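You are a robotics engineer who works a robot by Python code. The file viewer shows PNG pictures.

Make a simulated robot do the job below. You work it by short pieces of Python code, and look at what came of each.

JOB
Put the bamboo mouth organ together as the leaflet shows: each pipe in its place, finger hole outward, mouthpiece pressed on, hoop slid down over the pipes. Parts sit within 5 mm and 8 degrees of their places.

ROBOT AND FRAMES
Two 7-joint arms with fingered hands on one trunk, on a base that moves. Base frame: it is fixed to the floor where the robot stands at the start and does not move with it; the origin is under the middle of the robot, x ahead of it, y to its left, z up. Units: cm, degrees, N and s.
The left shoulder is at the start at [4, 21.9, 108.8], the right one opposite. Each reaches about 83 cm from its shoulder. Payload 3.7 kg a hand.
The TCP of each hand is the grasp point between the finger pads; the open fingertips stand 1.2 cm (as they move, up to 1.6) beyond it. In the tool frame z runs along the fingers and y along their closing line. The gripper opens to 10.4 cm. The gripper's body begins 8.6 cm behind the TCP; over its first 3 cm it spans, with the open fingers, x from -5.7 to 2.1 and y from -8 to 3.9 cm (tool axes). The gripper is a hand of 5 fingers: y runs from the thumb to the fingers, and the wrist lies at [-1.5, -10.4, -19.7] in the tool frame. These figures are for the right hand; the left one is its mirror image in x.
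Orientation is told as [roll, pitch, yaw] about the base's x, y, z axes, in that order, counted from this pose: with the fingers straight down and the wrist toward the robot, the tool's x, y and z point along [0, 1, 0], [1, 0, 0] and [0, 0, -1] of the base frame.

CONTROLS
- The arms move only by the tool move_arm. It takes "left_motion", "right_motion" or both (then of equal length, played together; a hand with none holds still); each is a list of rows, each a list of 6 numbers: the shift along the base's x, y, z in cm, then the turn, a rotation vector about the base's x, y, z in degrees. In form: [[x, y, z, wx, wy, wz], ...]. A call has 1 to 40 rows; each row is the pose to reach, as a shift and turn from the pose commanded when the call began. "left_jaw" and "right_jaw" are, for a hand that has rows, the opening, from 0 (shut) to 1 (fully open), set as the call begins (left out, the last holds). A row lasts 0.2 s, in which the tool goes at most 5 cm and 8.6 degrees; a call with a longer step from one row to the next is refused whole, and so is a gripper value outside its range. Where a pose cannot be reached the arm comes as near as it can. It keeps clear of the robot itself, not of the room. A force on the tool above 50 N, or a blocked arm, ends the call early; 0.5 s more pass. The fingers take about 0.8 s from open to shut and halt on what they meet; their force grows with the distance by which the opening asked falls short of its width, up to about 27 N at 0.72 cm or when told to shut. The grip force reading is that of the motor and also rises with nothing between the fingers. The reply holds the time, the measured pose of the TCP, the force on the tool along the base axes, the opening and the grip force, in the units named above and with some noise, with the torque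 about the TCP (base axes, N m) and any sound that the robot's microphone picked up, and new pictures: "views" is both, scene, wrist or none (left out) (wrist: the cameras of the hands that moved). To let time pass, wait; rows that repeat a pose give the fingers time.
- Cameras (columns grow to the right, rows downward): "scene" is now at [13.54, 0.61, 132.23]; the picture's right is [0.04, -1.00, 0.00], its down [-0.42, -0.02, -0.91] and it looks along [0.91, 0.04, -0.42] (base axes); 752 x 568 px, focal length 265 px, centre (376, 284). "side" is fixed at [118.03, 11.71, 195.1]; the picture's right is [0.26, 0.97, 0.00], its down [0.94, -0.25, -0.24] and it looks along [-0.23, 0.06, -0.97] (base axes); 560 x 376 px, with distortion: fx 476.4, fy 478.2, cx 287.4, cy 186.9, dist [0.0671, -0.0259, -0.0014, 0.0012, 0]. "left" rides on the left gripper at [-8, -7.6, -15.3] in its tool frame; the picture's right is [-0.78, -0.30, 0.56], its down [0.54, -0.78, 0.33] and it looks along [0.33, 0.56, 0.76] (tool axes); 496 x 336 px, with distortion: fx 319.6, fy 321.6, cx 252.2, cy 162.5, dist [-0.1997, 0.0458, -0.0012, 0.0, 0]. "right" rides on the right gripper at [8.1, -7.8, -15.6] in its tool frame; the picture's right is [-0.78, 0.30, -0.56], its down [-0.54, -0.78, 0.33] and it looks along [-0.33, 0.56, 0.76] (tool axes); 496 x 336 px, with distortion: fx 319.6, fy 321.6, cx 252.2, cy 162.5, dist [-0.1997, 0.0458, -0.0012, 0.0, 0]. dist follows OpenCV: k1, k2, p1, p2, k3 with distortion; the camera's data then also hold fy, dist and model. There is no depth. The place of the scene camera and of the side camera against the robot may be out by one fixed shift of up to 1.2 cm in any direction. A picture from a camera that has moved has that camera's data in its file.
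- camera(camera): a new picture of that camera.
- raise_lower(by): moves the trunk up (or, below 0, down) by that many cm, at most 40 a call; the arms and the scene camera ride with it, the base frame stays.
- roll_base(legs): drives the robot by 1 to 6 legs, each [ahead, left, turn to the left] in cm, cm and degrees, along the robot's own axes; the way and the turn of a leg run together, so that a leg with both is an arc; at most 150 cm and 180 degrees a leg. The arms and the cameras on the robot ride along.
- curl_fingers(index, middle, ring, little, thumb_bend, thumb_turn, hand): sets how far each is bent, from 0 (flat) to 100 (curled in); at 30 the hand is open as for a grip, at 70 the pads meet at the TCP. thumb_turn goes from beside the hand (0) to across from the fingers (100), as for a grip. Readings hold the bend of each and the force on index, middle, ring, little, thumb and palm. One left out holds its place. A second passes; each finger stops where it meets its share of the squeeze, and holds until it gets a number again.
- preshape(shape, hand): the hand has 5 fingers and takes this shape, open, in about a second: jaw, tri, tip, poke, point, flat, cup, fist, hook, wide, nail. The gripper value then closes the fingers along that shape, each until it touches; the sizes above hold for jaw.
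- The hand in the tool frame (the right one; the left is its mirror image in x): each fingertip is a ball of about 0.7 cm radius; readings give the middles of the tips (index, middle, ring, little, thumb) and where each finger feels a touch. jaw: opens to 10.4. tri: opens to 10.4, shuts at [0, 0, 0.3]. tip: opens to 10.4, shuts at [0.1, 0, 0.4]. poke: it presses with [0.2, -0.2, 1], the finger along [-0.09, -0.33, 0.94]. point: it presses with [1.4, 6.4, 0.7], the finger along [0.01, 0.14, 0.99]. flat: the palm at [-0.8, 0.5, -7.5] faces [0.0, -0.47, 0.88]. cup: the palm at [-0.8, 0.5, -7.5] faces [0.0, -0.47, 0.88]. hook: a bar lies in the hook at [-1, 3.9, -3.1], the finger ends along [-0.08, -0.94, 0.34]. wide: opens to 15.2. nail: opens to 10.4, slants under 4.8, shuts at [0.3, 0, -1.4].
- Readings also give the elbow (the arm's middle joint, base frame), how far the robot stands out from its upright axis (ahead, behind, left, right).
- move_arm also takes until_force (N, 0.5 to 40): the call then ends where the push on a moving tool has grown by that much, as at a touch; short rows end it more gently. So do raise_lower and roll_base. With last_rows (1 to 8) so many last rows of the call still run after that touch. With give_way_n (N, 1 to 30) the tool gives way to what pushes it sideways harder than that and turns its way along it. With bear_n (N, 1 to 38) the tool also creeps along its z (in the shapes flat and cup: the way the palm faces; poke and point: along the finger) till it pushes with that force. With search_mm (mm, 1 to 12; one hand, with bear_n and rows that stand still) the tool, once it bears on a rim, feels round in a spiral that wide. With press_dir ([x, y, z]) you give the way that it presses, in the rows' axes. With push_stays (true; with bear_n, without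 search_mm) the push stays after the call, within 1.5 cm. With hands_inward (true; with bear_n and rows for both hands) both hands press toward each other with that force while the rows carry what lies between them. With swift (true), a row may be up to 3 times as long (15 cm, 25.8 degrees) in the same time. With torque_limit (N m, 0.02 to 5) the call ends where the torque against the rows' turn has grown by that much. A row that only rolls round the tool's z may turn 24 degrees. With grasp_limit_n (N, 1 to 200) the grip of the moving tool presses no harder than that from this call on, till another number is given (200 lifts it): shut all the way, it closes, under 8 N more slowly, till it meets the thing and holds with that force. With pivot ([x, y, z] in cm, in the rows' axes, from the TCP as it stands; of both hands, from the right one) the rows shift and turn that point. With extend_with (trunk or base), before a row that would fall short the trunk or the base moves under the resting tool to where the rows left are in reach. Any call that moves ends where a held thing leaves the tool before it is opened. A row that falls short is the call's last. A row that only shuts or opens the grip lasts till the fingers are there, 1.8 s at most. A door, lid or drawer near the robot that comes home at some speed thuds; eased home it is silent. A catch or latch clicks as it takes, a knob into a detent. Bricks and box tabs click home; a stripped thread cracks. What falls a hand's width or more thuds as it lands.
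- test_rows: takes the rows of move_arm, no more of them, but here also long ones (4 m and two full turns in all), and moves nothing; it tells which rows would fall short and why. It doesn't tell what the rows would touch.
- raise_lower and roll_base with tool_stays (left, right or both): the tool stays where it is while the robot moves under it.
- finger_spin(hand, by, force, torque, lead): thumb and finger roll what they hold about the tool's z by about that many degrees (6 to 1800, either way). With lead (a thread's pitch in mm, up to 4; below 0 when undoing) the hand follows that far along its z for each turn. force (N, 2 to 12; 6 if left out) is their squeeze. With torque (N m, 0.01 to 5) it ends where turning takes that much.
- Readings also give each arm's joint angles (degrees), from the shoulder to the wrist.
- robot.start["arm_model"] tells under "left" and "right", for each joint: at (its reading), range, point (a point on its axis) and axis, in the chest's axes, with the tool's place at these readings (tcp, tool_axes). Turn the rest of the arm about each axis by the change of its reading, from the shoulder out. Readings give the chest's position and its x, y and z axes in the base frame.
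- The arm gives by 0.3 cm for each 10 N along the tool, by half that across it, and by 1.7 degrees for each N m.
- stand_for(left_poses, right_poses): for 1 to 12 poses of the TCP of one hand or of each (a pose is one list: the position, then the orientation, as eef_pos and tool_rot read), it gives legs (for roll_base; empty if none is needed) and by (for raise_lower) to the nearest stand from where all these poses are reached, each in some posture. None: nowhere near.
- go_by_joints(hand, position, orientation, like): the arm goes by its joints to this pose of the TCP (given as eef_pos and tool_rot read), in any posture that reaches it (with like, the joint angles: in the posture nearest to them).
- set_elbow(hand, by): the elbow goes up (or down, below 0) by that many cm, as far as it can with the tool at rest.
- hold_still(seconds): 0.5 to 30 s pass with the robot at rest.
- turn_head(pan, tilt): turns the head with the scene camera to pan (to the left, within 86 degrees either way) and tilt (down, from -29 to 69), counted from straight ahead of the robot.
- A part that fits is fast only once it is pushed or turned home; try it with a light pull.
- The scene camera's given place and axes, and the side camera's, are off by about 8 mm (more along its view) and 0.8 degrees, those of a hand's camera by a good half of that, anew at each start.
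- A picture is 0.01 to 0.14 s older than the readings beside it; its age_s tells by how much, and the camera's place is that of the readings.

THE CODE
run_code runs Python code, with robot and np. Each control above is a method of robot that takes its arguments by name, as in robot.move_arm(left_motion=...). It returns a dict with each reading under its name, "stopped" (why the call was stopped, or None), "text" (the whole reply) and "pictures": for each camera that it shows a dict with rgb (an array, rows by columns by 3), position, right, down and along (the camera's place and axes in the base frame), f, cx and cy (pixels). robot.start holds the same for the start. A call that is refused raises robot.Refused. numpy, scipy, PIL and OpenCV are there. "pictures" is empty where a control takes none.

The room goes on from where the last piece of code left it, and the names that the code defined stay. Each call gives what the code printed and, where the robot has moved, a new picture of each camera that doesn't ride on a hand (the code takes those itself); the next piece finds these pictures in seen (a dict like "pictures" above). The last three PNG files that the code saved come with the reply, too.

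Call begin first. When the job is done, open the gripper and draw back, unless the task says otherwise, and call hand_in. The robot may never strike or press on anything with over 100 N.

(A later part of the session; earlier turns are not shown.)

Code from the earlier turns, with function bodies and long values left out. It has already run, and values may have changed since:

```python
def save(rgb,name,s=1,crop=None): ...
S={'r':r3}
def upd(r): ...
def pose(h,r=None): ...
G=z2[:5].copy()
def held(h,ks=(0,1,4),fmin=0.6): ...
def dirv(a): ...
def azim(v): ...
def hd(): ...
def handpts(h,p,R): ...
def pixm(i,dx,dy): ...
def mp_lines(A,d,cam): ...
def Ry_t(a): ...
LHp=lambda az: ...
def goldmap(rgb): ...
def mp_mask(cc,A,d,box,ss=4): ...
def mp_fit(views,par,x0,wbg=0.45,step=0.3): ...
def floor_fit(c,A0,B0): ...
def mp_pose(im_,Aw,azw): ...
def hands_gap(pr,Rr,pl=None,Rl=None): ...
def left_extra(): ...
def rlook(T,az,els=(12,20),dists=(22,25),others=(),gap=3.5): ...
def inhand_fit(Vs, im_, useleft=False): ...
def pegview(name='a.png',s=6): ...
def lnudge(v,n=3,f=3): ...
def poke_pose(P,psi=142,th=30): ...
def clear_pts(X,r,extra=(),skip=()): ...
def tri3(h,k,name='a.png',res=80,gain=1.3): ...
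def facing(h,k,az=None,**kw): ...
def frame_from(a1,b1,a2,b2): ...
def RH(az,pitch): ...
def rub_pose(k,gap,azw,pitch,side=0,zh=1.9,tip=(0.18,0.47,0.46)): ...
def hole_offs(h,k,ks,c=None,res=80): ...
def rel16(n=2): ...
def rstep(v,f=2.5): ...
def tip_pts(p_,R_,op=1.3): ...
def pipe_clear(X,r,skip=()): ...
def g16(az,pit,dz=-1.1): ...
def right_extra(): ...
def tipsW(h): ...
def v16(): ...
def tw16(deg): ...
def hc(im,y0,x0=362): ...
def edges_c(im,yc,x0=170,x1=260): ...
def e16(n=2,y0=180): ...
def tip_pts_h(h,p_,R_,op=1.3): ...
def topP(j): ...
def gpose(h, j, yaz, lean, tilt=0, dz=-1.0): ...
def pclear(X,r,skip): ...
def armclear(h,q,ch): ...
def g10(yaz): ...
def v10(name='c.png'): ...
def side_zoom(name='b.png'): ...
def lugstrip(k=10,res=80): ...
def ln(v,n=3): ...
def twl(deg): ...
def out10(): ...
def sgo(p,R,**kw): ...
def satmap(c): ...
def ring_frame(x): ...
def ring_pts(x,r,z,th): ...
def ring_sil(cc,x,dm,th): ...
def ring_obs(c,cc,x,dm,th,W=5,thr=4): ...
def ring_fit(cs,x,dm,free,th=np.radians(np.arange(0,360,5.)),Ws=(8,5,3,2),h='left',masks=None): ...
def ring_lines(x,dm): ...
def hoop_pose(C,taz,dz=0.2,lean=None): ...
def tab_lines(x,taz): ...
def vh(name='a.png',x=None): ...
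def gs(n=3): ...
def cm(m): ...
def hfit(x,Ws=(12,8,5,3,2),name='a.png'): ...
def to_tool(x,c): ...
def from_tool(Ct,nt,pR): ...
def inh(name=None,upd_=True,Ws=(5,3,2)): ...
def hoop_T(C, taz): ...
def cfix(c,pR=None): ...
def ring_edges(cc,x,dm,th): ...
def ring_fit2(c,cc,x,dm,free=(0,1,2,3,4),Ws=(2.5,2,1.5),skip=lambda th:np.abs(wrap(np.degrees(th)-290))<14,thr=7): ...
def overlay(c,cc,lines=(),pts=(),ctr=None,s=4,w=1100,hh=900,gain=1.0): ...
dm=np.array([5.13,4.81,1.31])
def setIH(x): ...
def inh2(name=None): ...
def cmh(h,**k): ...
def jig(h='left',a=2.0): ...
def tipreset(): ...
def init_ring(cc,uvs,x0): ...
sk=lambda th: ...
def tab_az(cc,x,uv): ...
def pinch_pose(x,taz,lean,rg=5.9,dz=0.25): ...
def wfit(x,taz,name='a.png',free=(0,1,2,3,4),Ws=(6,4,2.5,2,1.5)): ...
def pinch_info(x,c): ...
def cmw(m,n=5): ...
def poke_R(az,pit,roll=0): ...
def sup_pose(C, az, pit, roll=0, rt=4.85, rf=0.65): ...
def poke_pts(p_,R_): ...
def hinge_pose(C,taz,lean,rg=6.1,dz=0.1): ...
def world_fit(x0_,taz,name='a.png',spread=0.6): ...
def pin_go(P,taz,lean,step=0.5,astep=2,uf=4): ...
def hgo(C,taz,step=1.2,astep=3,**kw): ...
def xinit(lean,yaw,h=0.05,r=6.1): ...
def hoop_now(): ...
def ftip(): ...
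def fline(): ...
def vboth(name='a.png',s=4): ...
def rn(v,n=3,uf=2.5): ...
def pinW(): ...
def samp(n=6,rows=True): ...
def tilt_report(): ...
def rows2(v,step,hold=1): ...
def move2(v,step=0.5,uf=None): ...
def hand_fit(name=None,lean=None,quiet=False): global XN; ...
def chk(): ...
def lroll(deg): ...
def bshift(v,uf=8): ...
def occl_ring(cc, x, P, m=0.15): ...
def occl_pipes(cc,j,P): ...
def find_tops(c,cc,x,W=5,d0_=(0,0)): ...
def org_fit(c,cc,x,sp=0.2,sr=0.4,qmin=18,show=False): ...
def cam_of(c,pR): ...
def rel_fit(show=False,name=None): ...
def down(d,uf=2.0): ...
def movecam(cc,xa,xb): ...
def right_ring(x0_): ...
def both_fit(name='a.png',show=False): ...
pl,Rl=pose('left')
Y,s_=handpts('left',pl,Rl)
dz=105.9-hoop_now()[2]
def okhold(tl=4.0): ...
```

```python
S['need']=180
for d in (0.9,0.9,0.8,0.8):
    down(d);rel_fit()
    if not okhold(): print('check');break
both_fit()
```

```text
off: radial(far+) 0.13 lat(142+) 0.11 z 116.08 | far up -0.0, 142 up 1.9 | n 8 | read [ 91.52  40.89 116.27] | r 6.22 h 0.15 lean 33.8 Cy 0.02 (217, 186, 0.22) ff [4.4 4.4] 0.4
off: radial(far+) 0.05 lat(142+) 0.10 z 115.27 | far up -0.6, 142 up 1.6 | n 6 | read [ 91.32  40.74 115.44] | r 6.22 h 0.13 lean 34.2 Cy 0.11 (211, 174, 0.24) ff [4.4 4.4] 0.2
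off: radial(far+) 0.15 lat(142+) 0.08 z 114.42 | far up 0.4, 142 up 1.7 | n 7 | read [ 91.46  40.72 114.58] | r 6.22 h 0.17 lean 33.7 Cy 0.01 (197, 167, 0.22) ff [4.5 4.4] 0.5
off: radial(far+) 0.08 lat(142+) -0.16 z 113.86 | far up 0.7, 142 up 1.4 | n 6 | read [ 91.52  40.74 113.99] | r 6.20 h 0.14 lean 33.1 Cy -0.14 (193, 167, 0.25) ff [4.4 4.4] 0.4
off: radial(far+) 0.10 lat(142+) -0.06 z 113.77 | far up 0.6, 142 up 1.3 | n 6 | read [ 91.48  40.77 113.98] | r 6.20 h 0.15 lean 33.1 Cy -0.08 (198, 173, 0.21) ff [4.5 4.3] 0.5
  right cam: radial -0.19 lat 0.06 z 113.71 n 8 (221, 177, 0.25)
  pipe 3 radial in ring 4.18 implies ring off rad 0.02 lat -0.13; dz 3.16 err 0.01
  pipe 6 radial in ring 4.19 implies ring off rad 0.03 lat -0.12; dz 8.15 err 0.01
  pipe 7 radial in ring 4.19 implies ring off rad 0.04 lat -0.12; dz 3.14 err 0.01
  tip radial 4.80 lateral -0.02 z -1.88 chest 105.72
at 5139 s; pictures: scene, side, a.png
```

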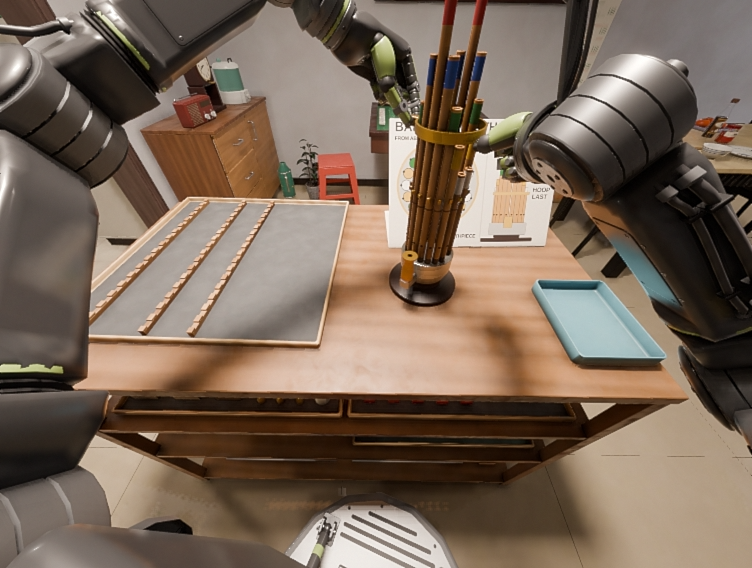

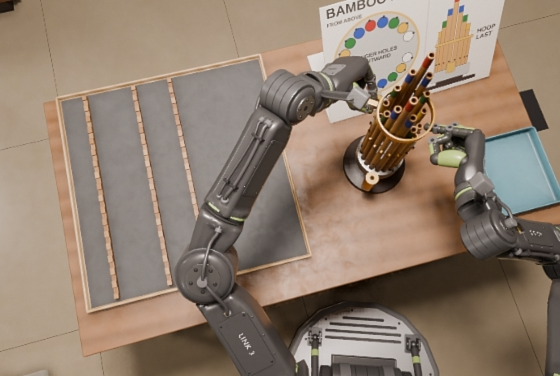

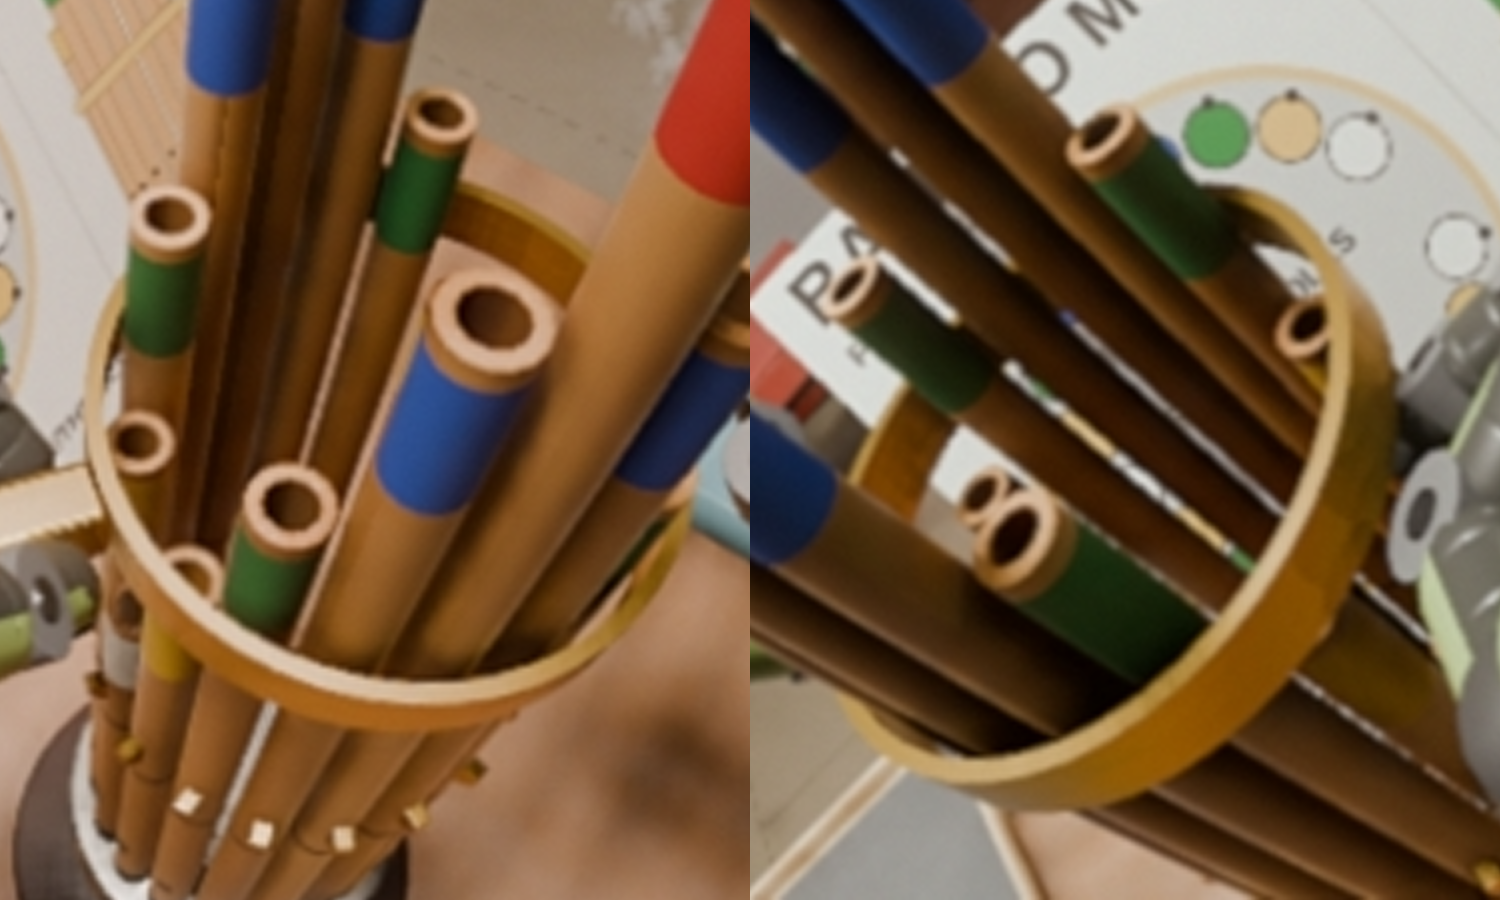

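```python
S['need']=160
for d in (0.6,0.5):
    down(d);rel_fit()
    if not okhold(): print('check');break
both_fit()
```

```text
off: radial(far+) 0.16 lat(142+) 0.08 z 113.19 | far up 0.3, 142 up 0.0 | n 6 | read [ 91.56  40.75 113.31] | r 6.24 h 0.13 lean 33.5 Cy 0.02 (187, 157, 0.22) ff [4.5 4.6] 0.4
off: radial(far+) 0.06 lat(142+) 0.15 z 112.63 | far up -0.9, 142 up 0.7 | n 7 | read [ 91.32  40.86 112.84] | r 6.22 h 0.09 lean 34.5 Cy 0.10 (174, 142, 0.25) ff [4.6 4.4] 0.3
off: radial(far+) 0.10 lat(142+) 0.04 z 112.65 | far up 0.0, 142 up 0.6 | n 7 | read [ 91.44  40.83 112.85] | r 6.22 h 0.14 lean 33.6 Cy 0.00 (164, 135, 0.24) ff [4.6 4.5] 0.5
  right cam: radial -0.14 lat 0.12 z 112.63 n 7 (219, 161, 0.26)
  pipe 3 radial in ring 4.12 implies ring off rad 0.00 lat -0.05; dz 4.25 err 0.01
  pipe 7 radial in ring 4.14 implies ring off rad 0.03 lat -0.06; dz 4.25 err 0.01
  tip radial 4.70 lateral -0.32 z -1.80 chest 104.6
at 5143 s; pictures: scene, side, a.png
```

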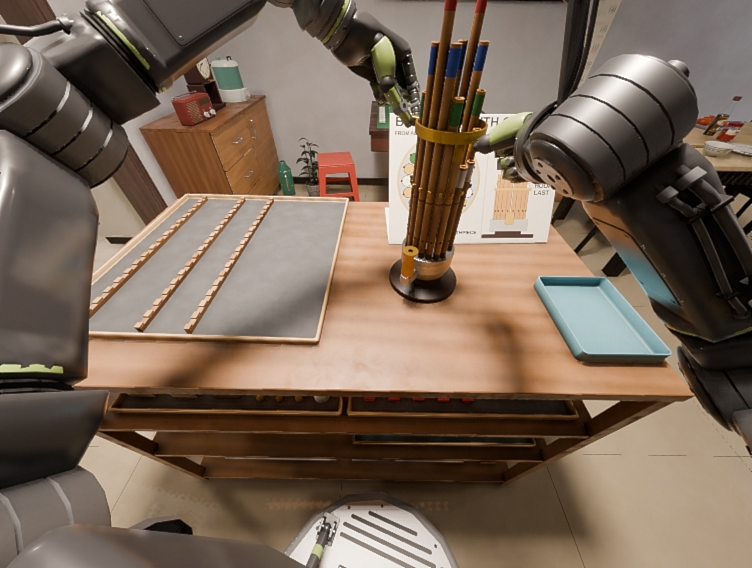

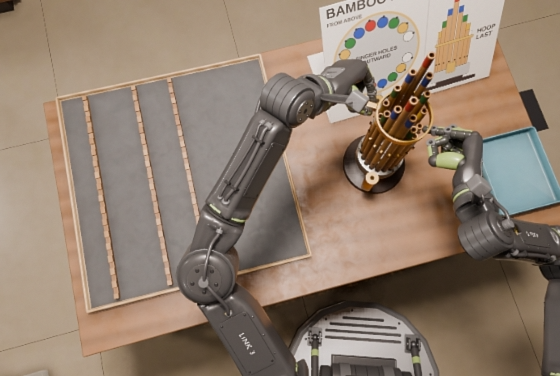

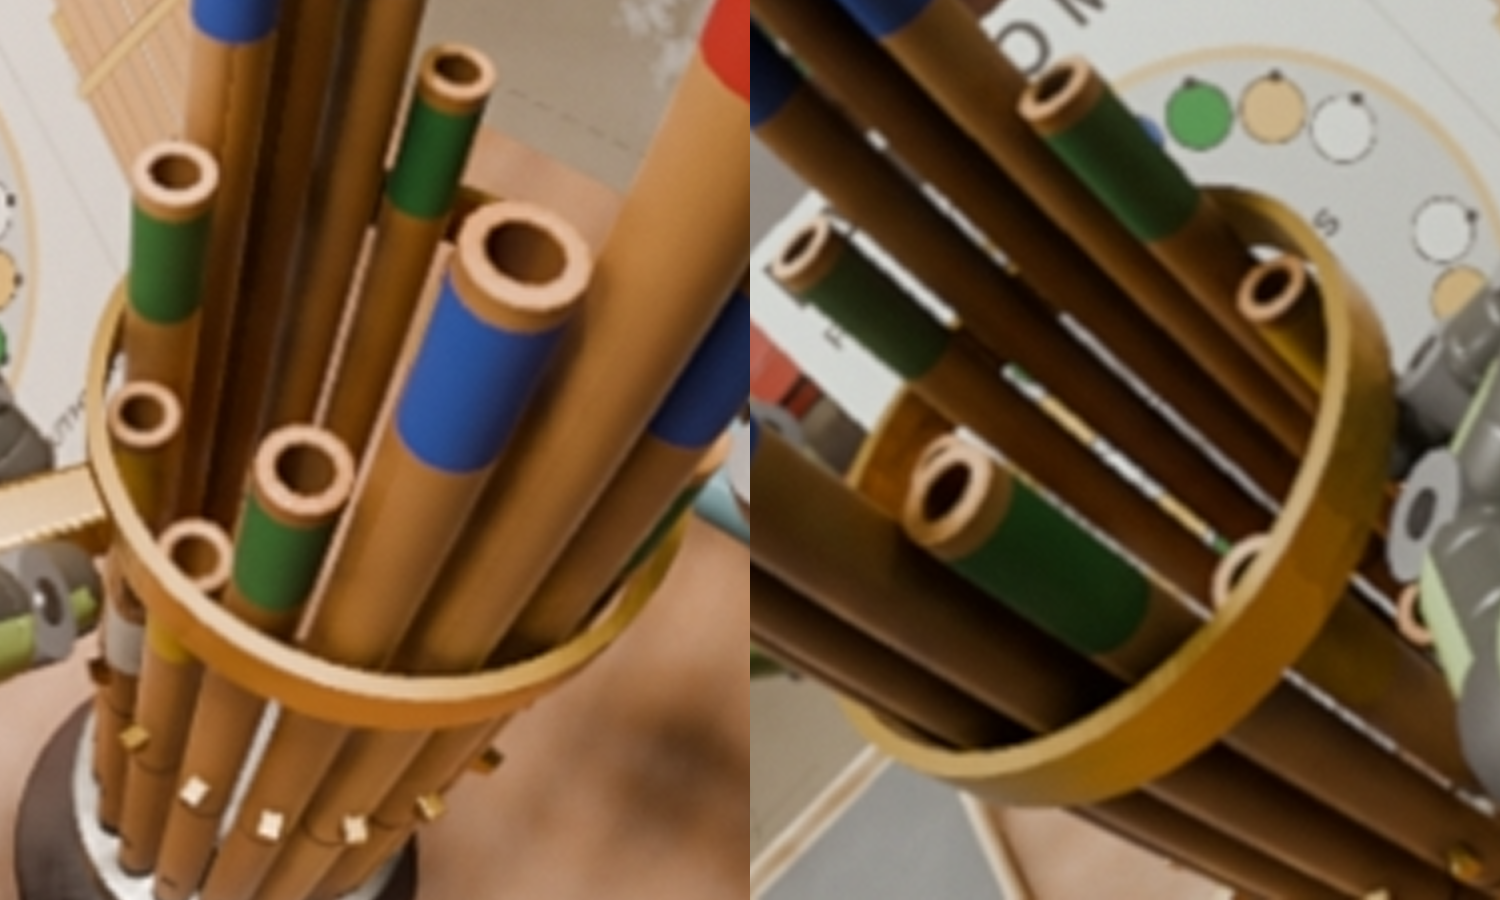

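```python
def tipavg(n=5):
    o=[]
    for i in range(n):
        upd(robot.camera(camera='scene'));v=ftip()-[G[0],G[1],0];o.append([v@dirv(52.6),v@dirv(142.6),v[2]])
    o=np.array(o);print('tip vs organ',o.mean(0).round(2),o.std(0).round(2));return o.mean(0)
tipavg()
r=rn(0.13*dirv(142.6),n=4);print(r['stopped'])
tipavg();S['need']=150
both_fit()
```

```text
tip vs organ [  4.81  -0.17 111.05] [0. 0. 0.]
None
tip vs organ [  4.79   0.26 110.79] [0. 0. 0.]
off: radial(far+) 0.10 lat(142+) 0.11 z 112.61 | far up -0.7, 142 up 0.9 | n 7 | read [ 91.41  40.73 112.85] | r 6.21 h 0.09 lean 34.4 Cy 0.07 (170, 138, 0.27) ff [4.5 4.4] 0.4
  right cam: radial -0.10 lat 0.15 z 112.63 n 7 (213, 164, 0.26)
  pipe 3 radial in ring 4.12 implies ring off rad -0.04 lat -0.03; dz 4.23 err 0.01
  pipe 7 radial in ring 4.10 implies ring off rad 0.02 lat -0.02; dz 4.28 err 0.02
  tip radial 4.83 lateral -0.10 z -1.97 chest 104.6
at 5145 s; pictures: scene, side, a.png
```

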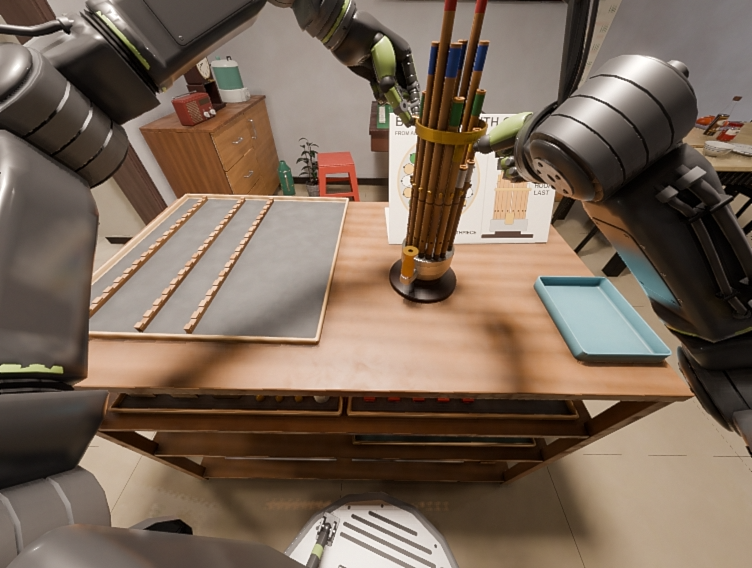

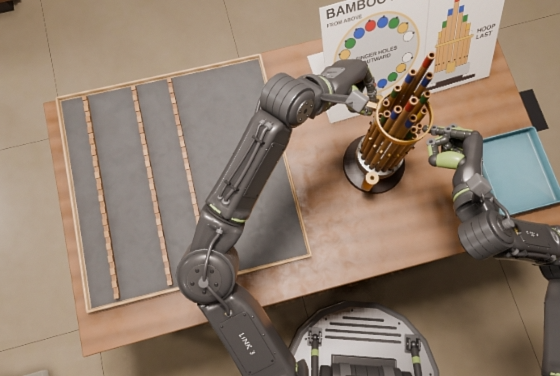

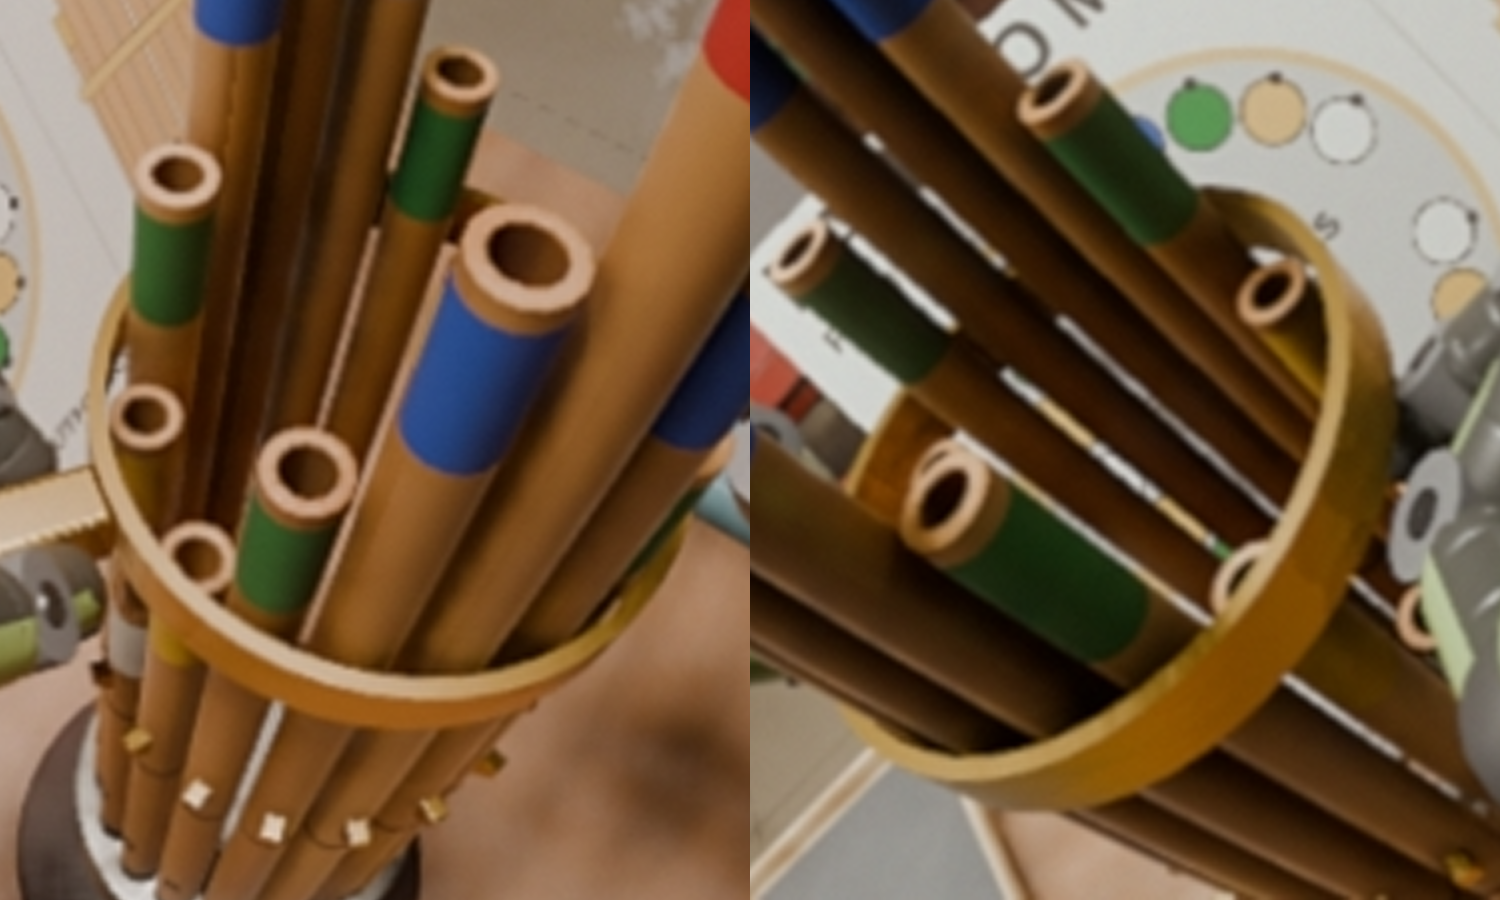

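```python
S['need']=130
def tipv():
    v=ftip()-[G[0],G[1],0];return np.array([v@dirv(52.6),v@dirv(142.6),v[2]]).round(2)
for d in (0.9,0.7,0.7,0.7):
    down(d);rel_fit();print('    tip',tipv(),S['r']['right_touch'][0],S['r']['right_mean force'])
    if not okhold() or S['r']['right_finger forces'][0]>1.0: print('check');break
both_fit()
```

```text
off: radial(far+) 0.07 lat(142+) 0.26 z 111.66 | far up -0.3, 142 up 0.5 | n 7 | read [ 91.28  40.88 111.83] | r 6.22 h 0.14 lean 34.1 Cy 0.19 (165, 132, 0.26) ff [4.4 4.3] 0.6
    tip [  4.82   0.32 110.14] [0.91, 0.41, -0.25] [0.06, -0.03, -0.31]
off: radial(far+) 0.06 lat(142+) 0.15 z 111.09 | far up 0.1, 142 up 0.5 | n 7 | read [ 91.25  40.81 111.08] | r 6.21 h 0.13 lean 33.6 Cy 0.12 (167, 133, 0.23) ff [4.6 4.4] 0.5
    tip [  4.89   0.21 109.33] [0.79, 0.33, -0.35] [0.46, 0.45, -0.24]
off: radial(far+) 0.08 lat(142+) -0.02 z 110.45 | far up -0.1, 142 up 1.0 | n 6 | read [ 91.42  40.72 110.56] | r 6.21 h 0.12 lean 33.6 Cy -0.04 (158, 136, 0.24) ff [4.5 4.4] 0.5
    tip [  4.89  -0.11 108.85] [1.09, -0.02, -0.55] [0.12, 0.3, -0.37]
off: radial(far+) 0.09 lat(142+) 0.02 z 109.74 | far up 0.0, 142 up 0.7 | n 6 | read [ 91.38  40.76 109.86] | r 6.21 h 0.13 lean 33.7 Cy 0.02 (152, 133, 0.23) ff [4.5 4.3] 0.4
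    tip [  4.78   0.03 108.08] [1.06, 0.09, -0.47] [0.51, 0.37, -0.19]
off: radial(far+) 0.08 lat(142+) 0.18 z 109.64 | far up -1.5, 142 up 0.7 | n 6 | read [ 91.26  40.84 109.78] | r 6.20 h 0.05 lean 35.2 Cy 0.17 (165, 131, 0.23) ff [4.7 4.4] 0.6
  right cam: radial -0.03 lat -0.17 z 109.86 n 5 (195, 141, 0.3)
  pipe 3 radial in ring 4.28 implies ring off rad -0.19 lat -0.12; dz 7.09 err 0.01
  pipe 7 radial in ring 4.14 implies ring off rad -0.09 lat -0.19; dz 7.14 err 0.09
  tip radial 4.81 lateral -0.44 z -1.56 chest 101.66
at 5154 s; pictures: scene, side, a.png
```

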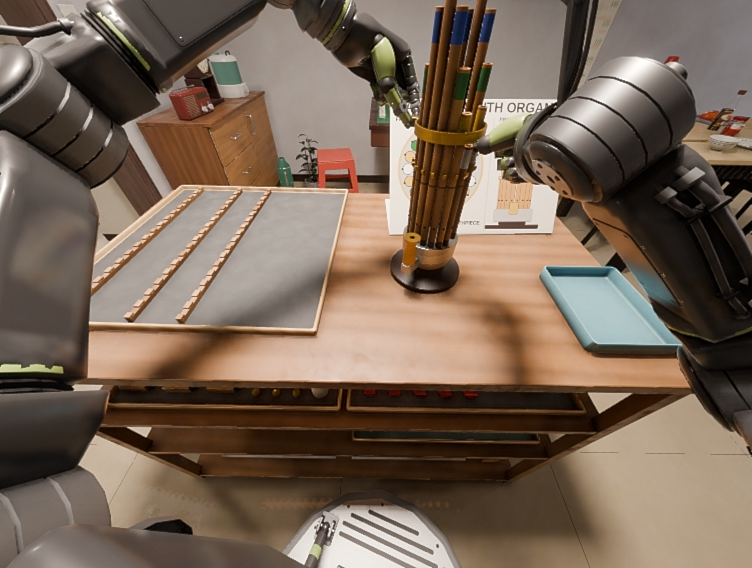

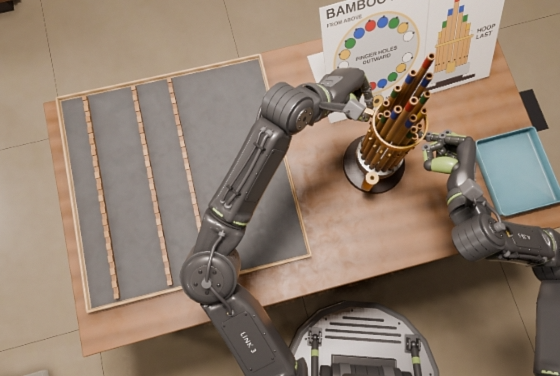

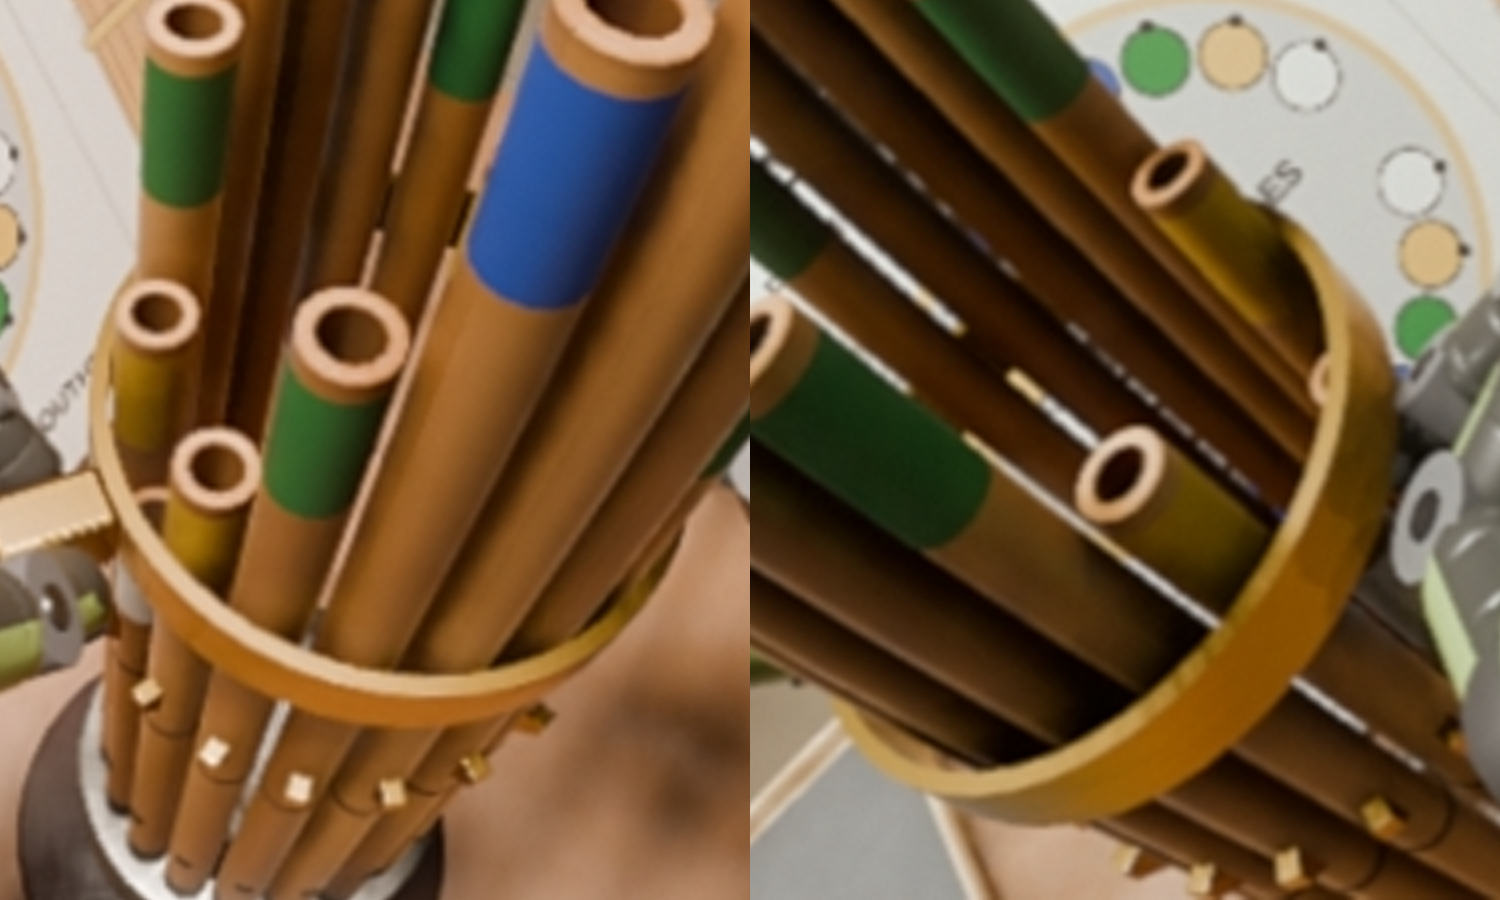

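```python
S['need']=115
for d in (0.6,0.6,0.9,0.9):
    down(d);rel_fit();print('    tip',tipv(),S['r']['right_touch'][0],S['r']['right_mean force'],S['r']['left_mean force'])
    if not okhold() or S['r']['right_finger forces'][0]>1.0: print('check');break
both_fit()
```

```text
off: radial(far+) 0.07 lat(142+) 0.08 z 109.05 | far up -0.7, 142 up 0.4 | n 6 | read [ 91.36  40.7  109.17] | r 6.20 h 0.12 lean 34.4 Cy 0.07 (152, 130, 0.21) ff [4.5 4.4] 0.3
    tip [  4.95   0.17 107.34] [0.9, 0.32, -0.35] [0.18, 0.08, -0.22] [-0.01, 0.04, -0.04]
off: radial(far+) 0.03 lat(142+) 0.13 z 108.49 | far up -1.0, 142 up 0.9 | n 6 | read [ 91.34  40.73 108.53] | r 6.18 h 0.05 lean 34.6 Cy 0.07 (163, 126, 0.23) ff [4.5 4.4] 0.5
    tip [  5.     0.28 106.73] [0.92, 0.42, -0.34] [0.04, -0.25, -0.84] [-0.09, 0.1, -0.14]
off: radial(far+) 0.01 lat(142+) 0.18 z 107.59 | far up -1.5, 142 up 0.8 | n 6 | read [ 91.27  40.77 107.68] | r 6.18 h 0.01 lean 35.0 Cy 0.11 (174, 139, 0.25) ff [4.5 4.5] 0.4
    tip [  4.8    0.21 105.87] [0.94, 0.39, -0.37] [0.17, 0.27, -0.22] [-0.16, -0.19, -0.33]
off: radial(far+) -0.04 lat(142+) -0.09 z 106.98 | far up -1.5, 142 up 1.0 | n 5 | read [ 91.43  40.69 106.89] | r 6.10 h -0.19 lean 35.0 Cy -0.05 (165, 131, 0.24) ff [4.4 4.5] 0.4
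    tip [  4.71   0.05 105.03] [1.05, 0.0, -0.61] [0.39, 0.21, -0.28] [-0.1, -0.37, -0.51]
off: radial(far+) 0.01 lat(142+) -0.04 z 106.86 | far up -0.9, 142 up 0.6 | n 5 | read [ 91.41  40.77 106.77] | r 6.16 h -0.01 lean 34.4 Cy 0.00 (157, 121, 0.23) ff [4.5 4.4] 0.5
  right cam: radial -0.05 lat 0.24 z 106.59 n 4 (206, 153, 0.32)
  tip radial 4.82 lateral 0.31 z -1.88 chest 98.76
at 5162 s; pictures: scene, side, a.png
```

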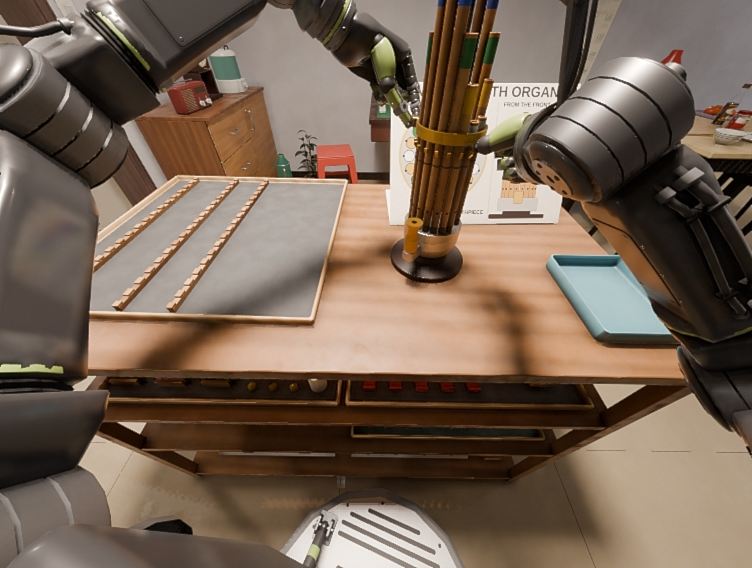

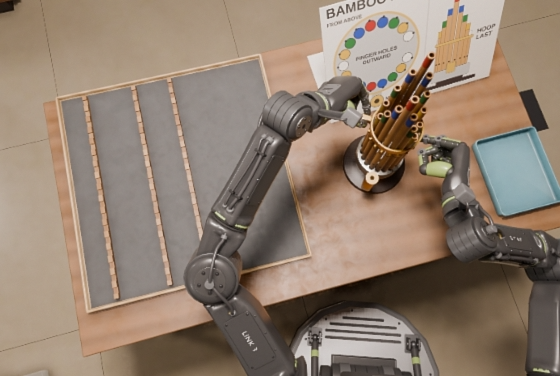

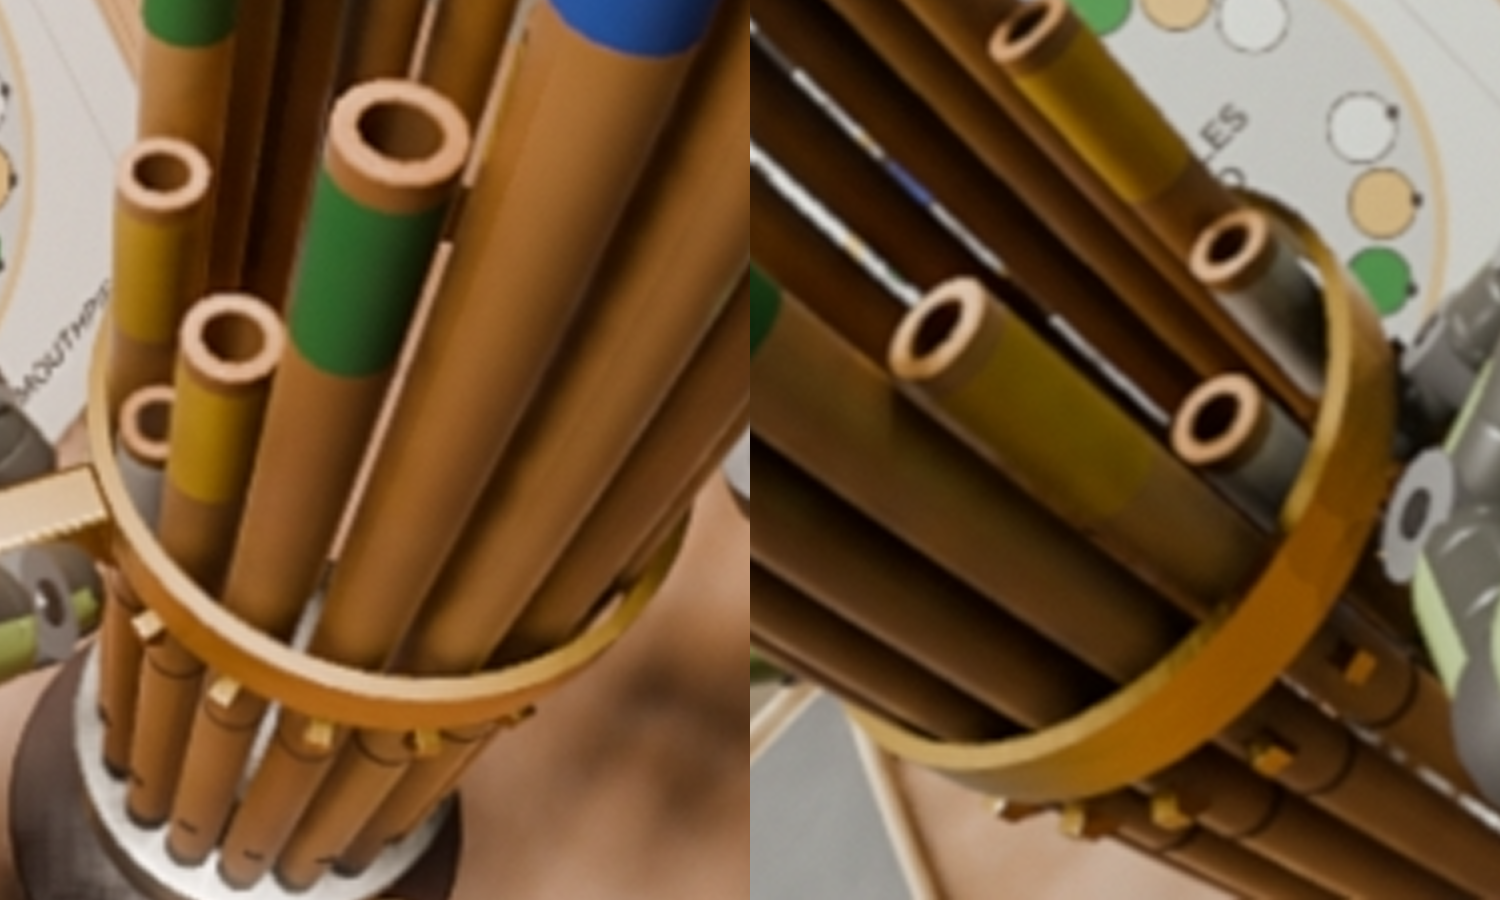

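```python
r=rn([0,0,0.5],n=4);print(r['stopped'])
rel_fit()
c=S['c'];c2=S['c2'];x2=S['xo']
def lugl(j,z):
    a=52.6+20*j;o=np.array([G[0],G[1],z]);u=dirv(a);w=dirv(a+90)
    return np.array([o+4.7*u-0.18*w,o+5.15*u-0.18*w,o+5.15*u+0.18*w,o+4.7*u+0.18*w])
th=np.radians(np.arange(225,350,3.))
L=[lugl(j,105.02) for j in range(9,16)]+[ring_pts(x2,dm[0],-dm[2]/2,th)]
a=overlay(c,c2,L,[],ctr=np.array([G[0],G[1],105.5])+5*dirv(290),s=8,w=1300,hh=600);b=overlay(c,c2,[],[],ctr=np.array([G[0],G[1],105.5])+5*dirv(290),s=8,w=1300,hh=600)
save(np.vstack([a,b]),'a.png')
```

```text
None
off: radial(far+) -0.00 lat(142+) 0.03 z 106.98 | far up 1.6, 142 up 0.8 | n 5 | read [ 91.36  40.82 107.02] | r 6.21 h 0.09 lean 31.9 Cy 0.05 (173, 140, 0.31) ff [4.4 4.4] 0.3
at 5164 s; pictures: scene, side, a.png
```

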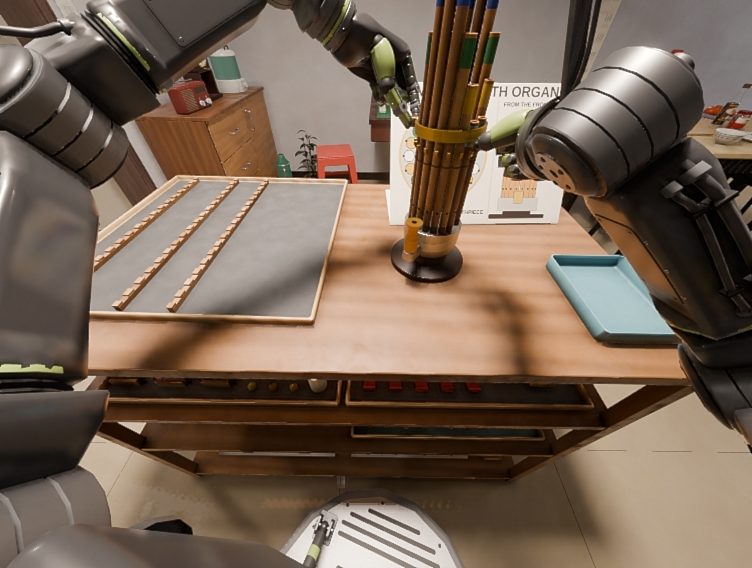

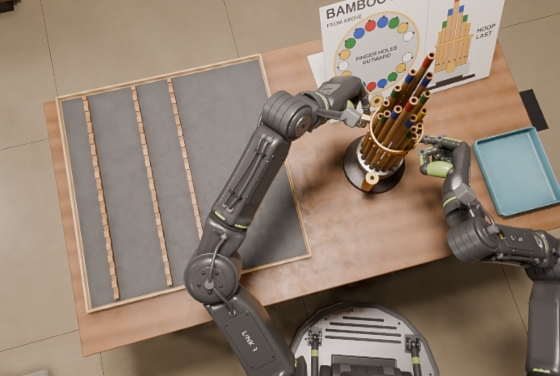

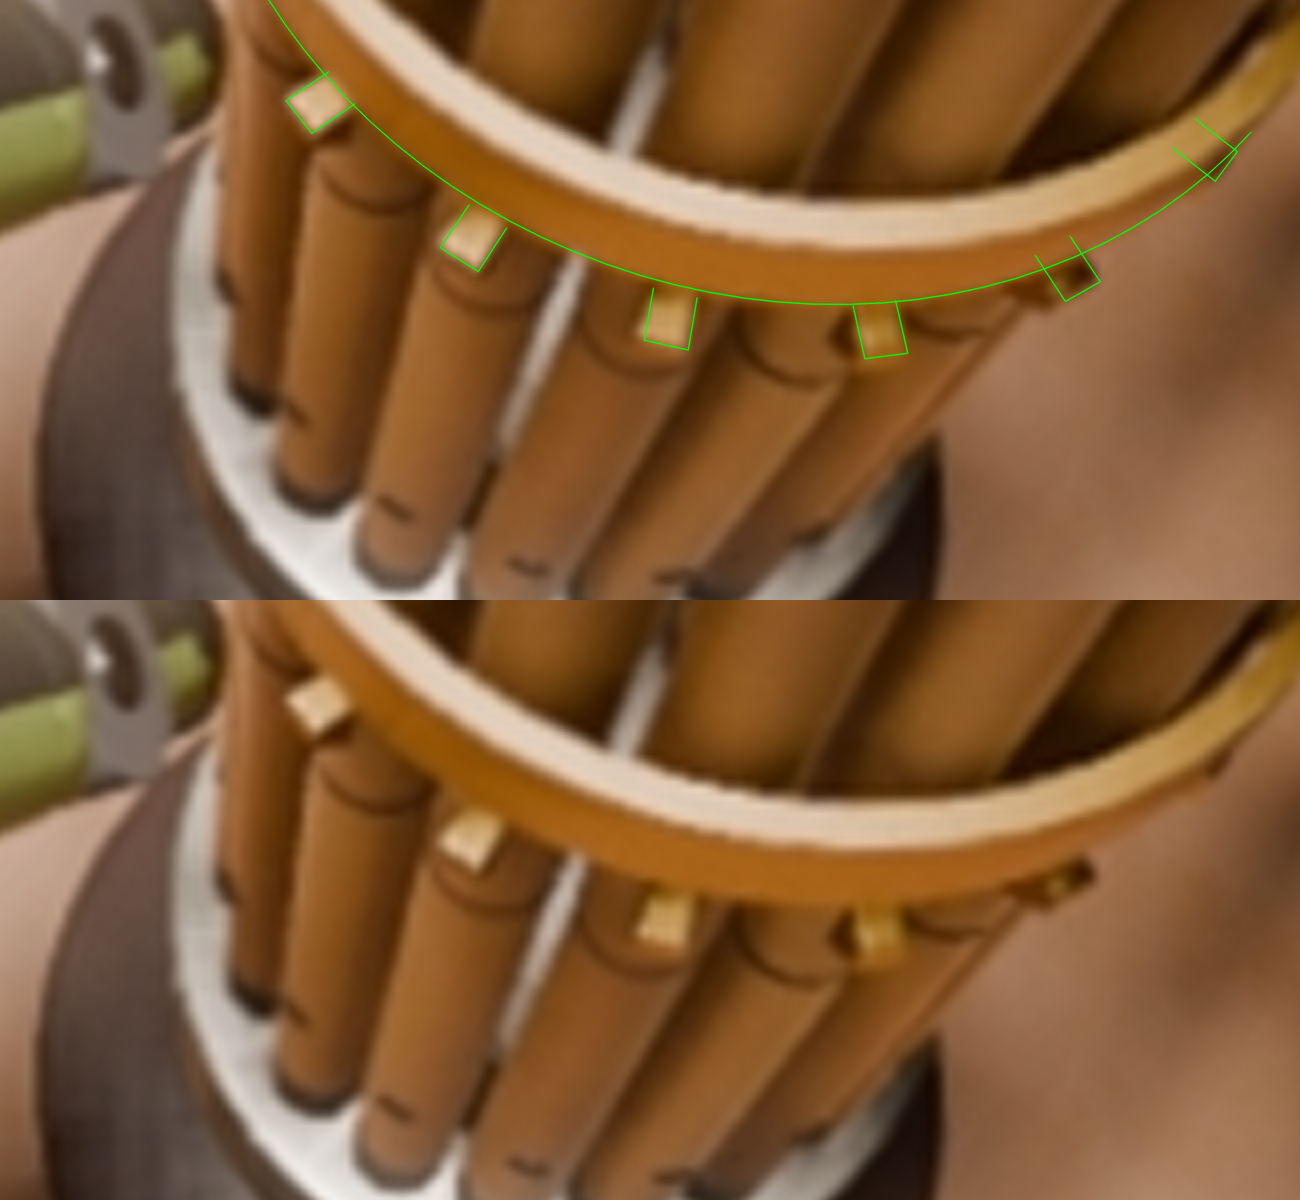

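```python
def lowgap():
    x2=S['xo'];P=ring_pts(x2,5.0,-dm[2]/2,np.radians(np.arange(0,360,5.)));i=P[:,2].argmin();print('   lowest gap %.2f at az %d, highest %.2f'%(P[i,2]-105.02,i*5,P[:,2].max()-105.02));return P[i,2]-105.02
def lugview(name='a.png'):
    c=S['c'];c2=S['c2'];x2=S['xo'];th=np.radians(np.arange(225,350,3.))
    L=[lugl(j,105.02) for j in range(9,16)]+[ring_pts(x2,dm[0],-dm[2]/2,th)]
    a=overlay(c,c2,L,[],ctr=np.array([G[0],G[1],105.5])+5*dirv(290),s=8,w=1300,hh=600);b=overlay(c,c2,[],[],ctr=np.array([G[0],G[1],105.5])+5*dirv(290),s=8,w=1300,hh=600)
    save(np.vstack([a,b]),name)
down(0.75);rel_fit();lowgap();lugview();print(tipv(),S['r']['left_mean force'],S['r']['right_mean force'],S['r']['left_gripper'] if 'left_gripper' in S['r'] else [k for k in S['r'] if 'left' in k])
```

```text
off: radial(far+) 0.05 lat(142+) -0.14 z 106.28 | far up 2.2, 142 up 0.3 | n 4 | read [ 91.59  40.71 106.27] | r 6.22 h 0.19 lean 31.3 Cy -0.07 (162, 142, 0.22) ff [4.4 4.3] 0.5
   lowest gap 0.42 at az 240, highest 0.80
[  4.81  -0.21 104.89] [-0.04, -0.24, -0.79] [0.09, 0.64, -0.6] ['left_eef_pos', 'left_tool_rot', 'left_contact_force', 'left_mean force', 'left_torque', 'left_opening', 'left_grasp_force', 'left_shape', 'left_bend', 'left_finger forces', 'left_fingertips', 'left_touch', 'left_joint angles', 'left_elbow', 'trunk travel left (down, up)']
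at 5166 s; pictures: scene, side, a.png
```

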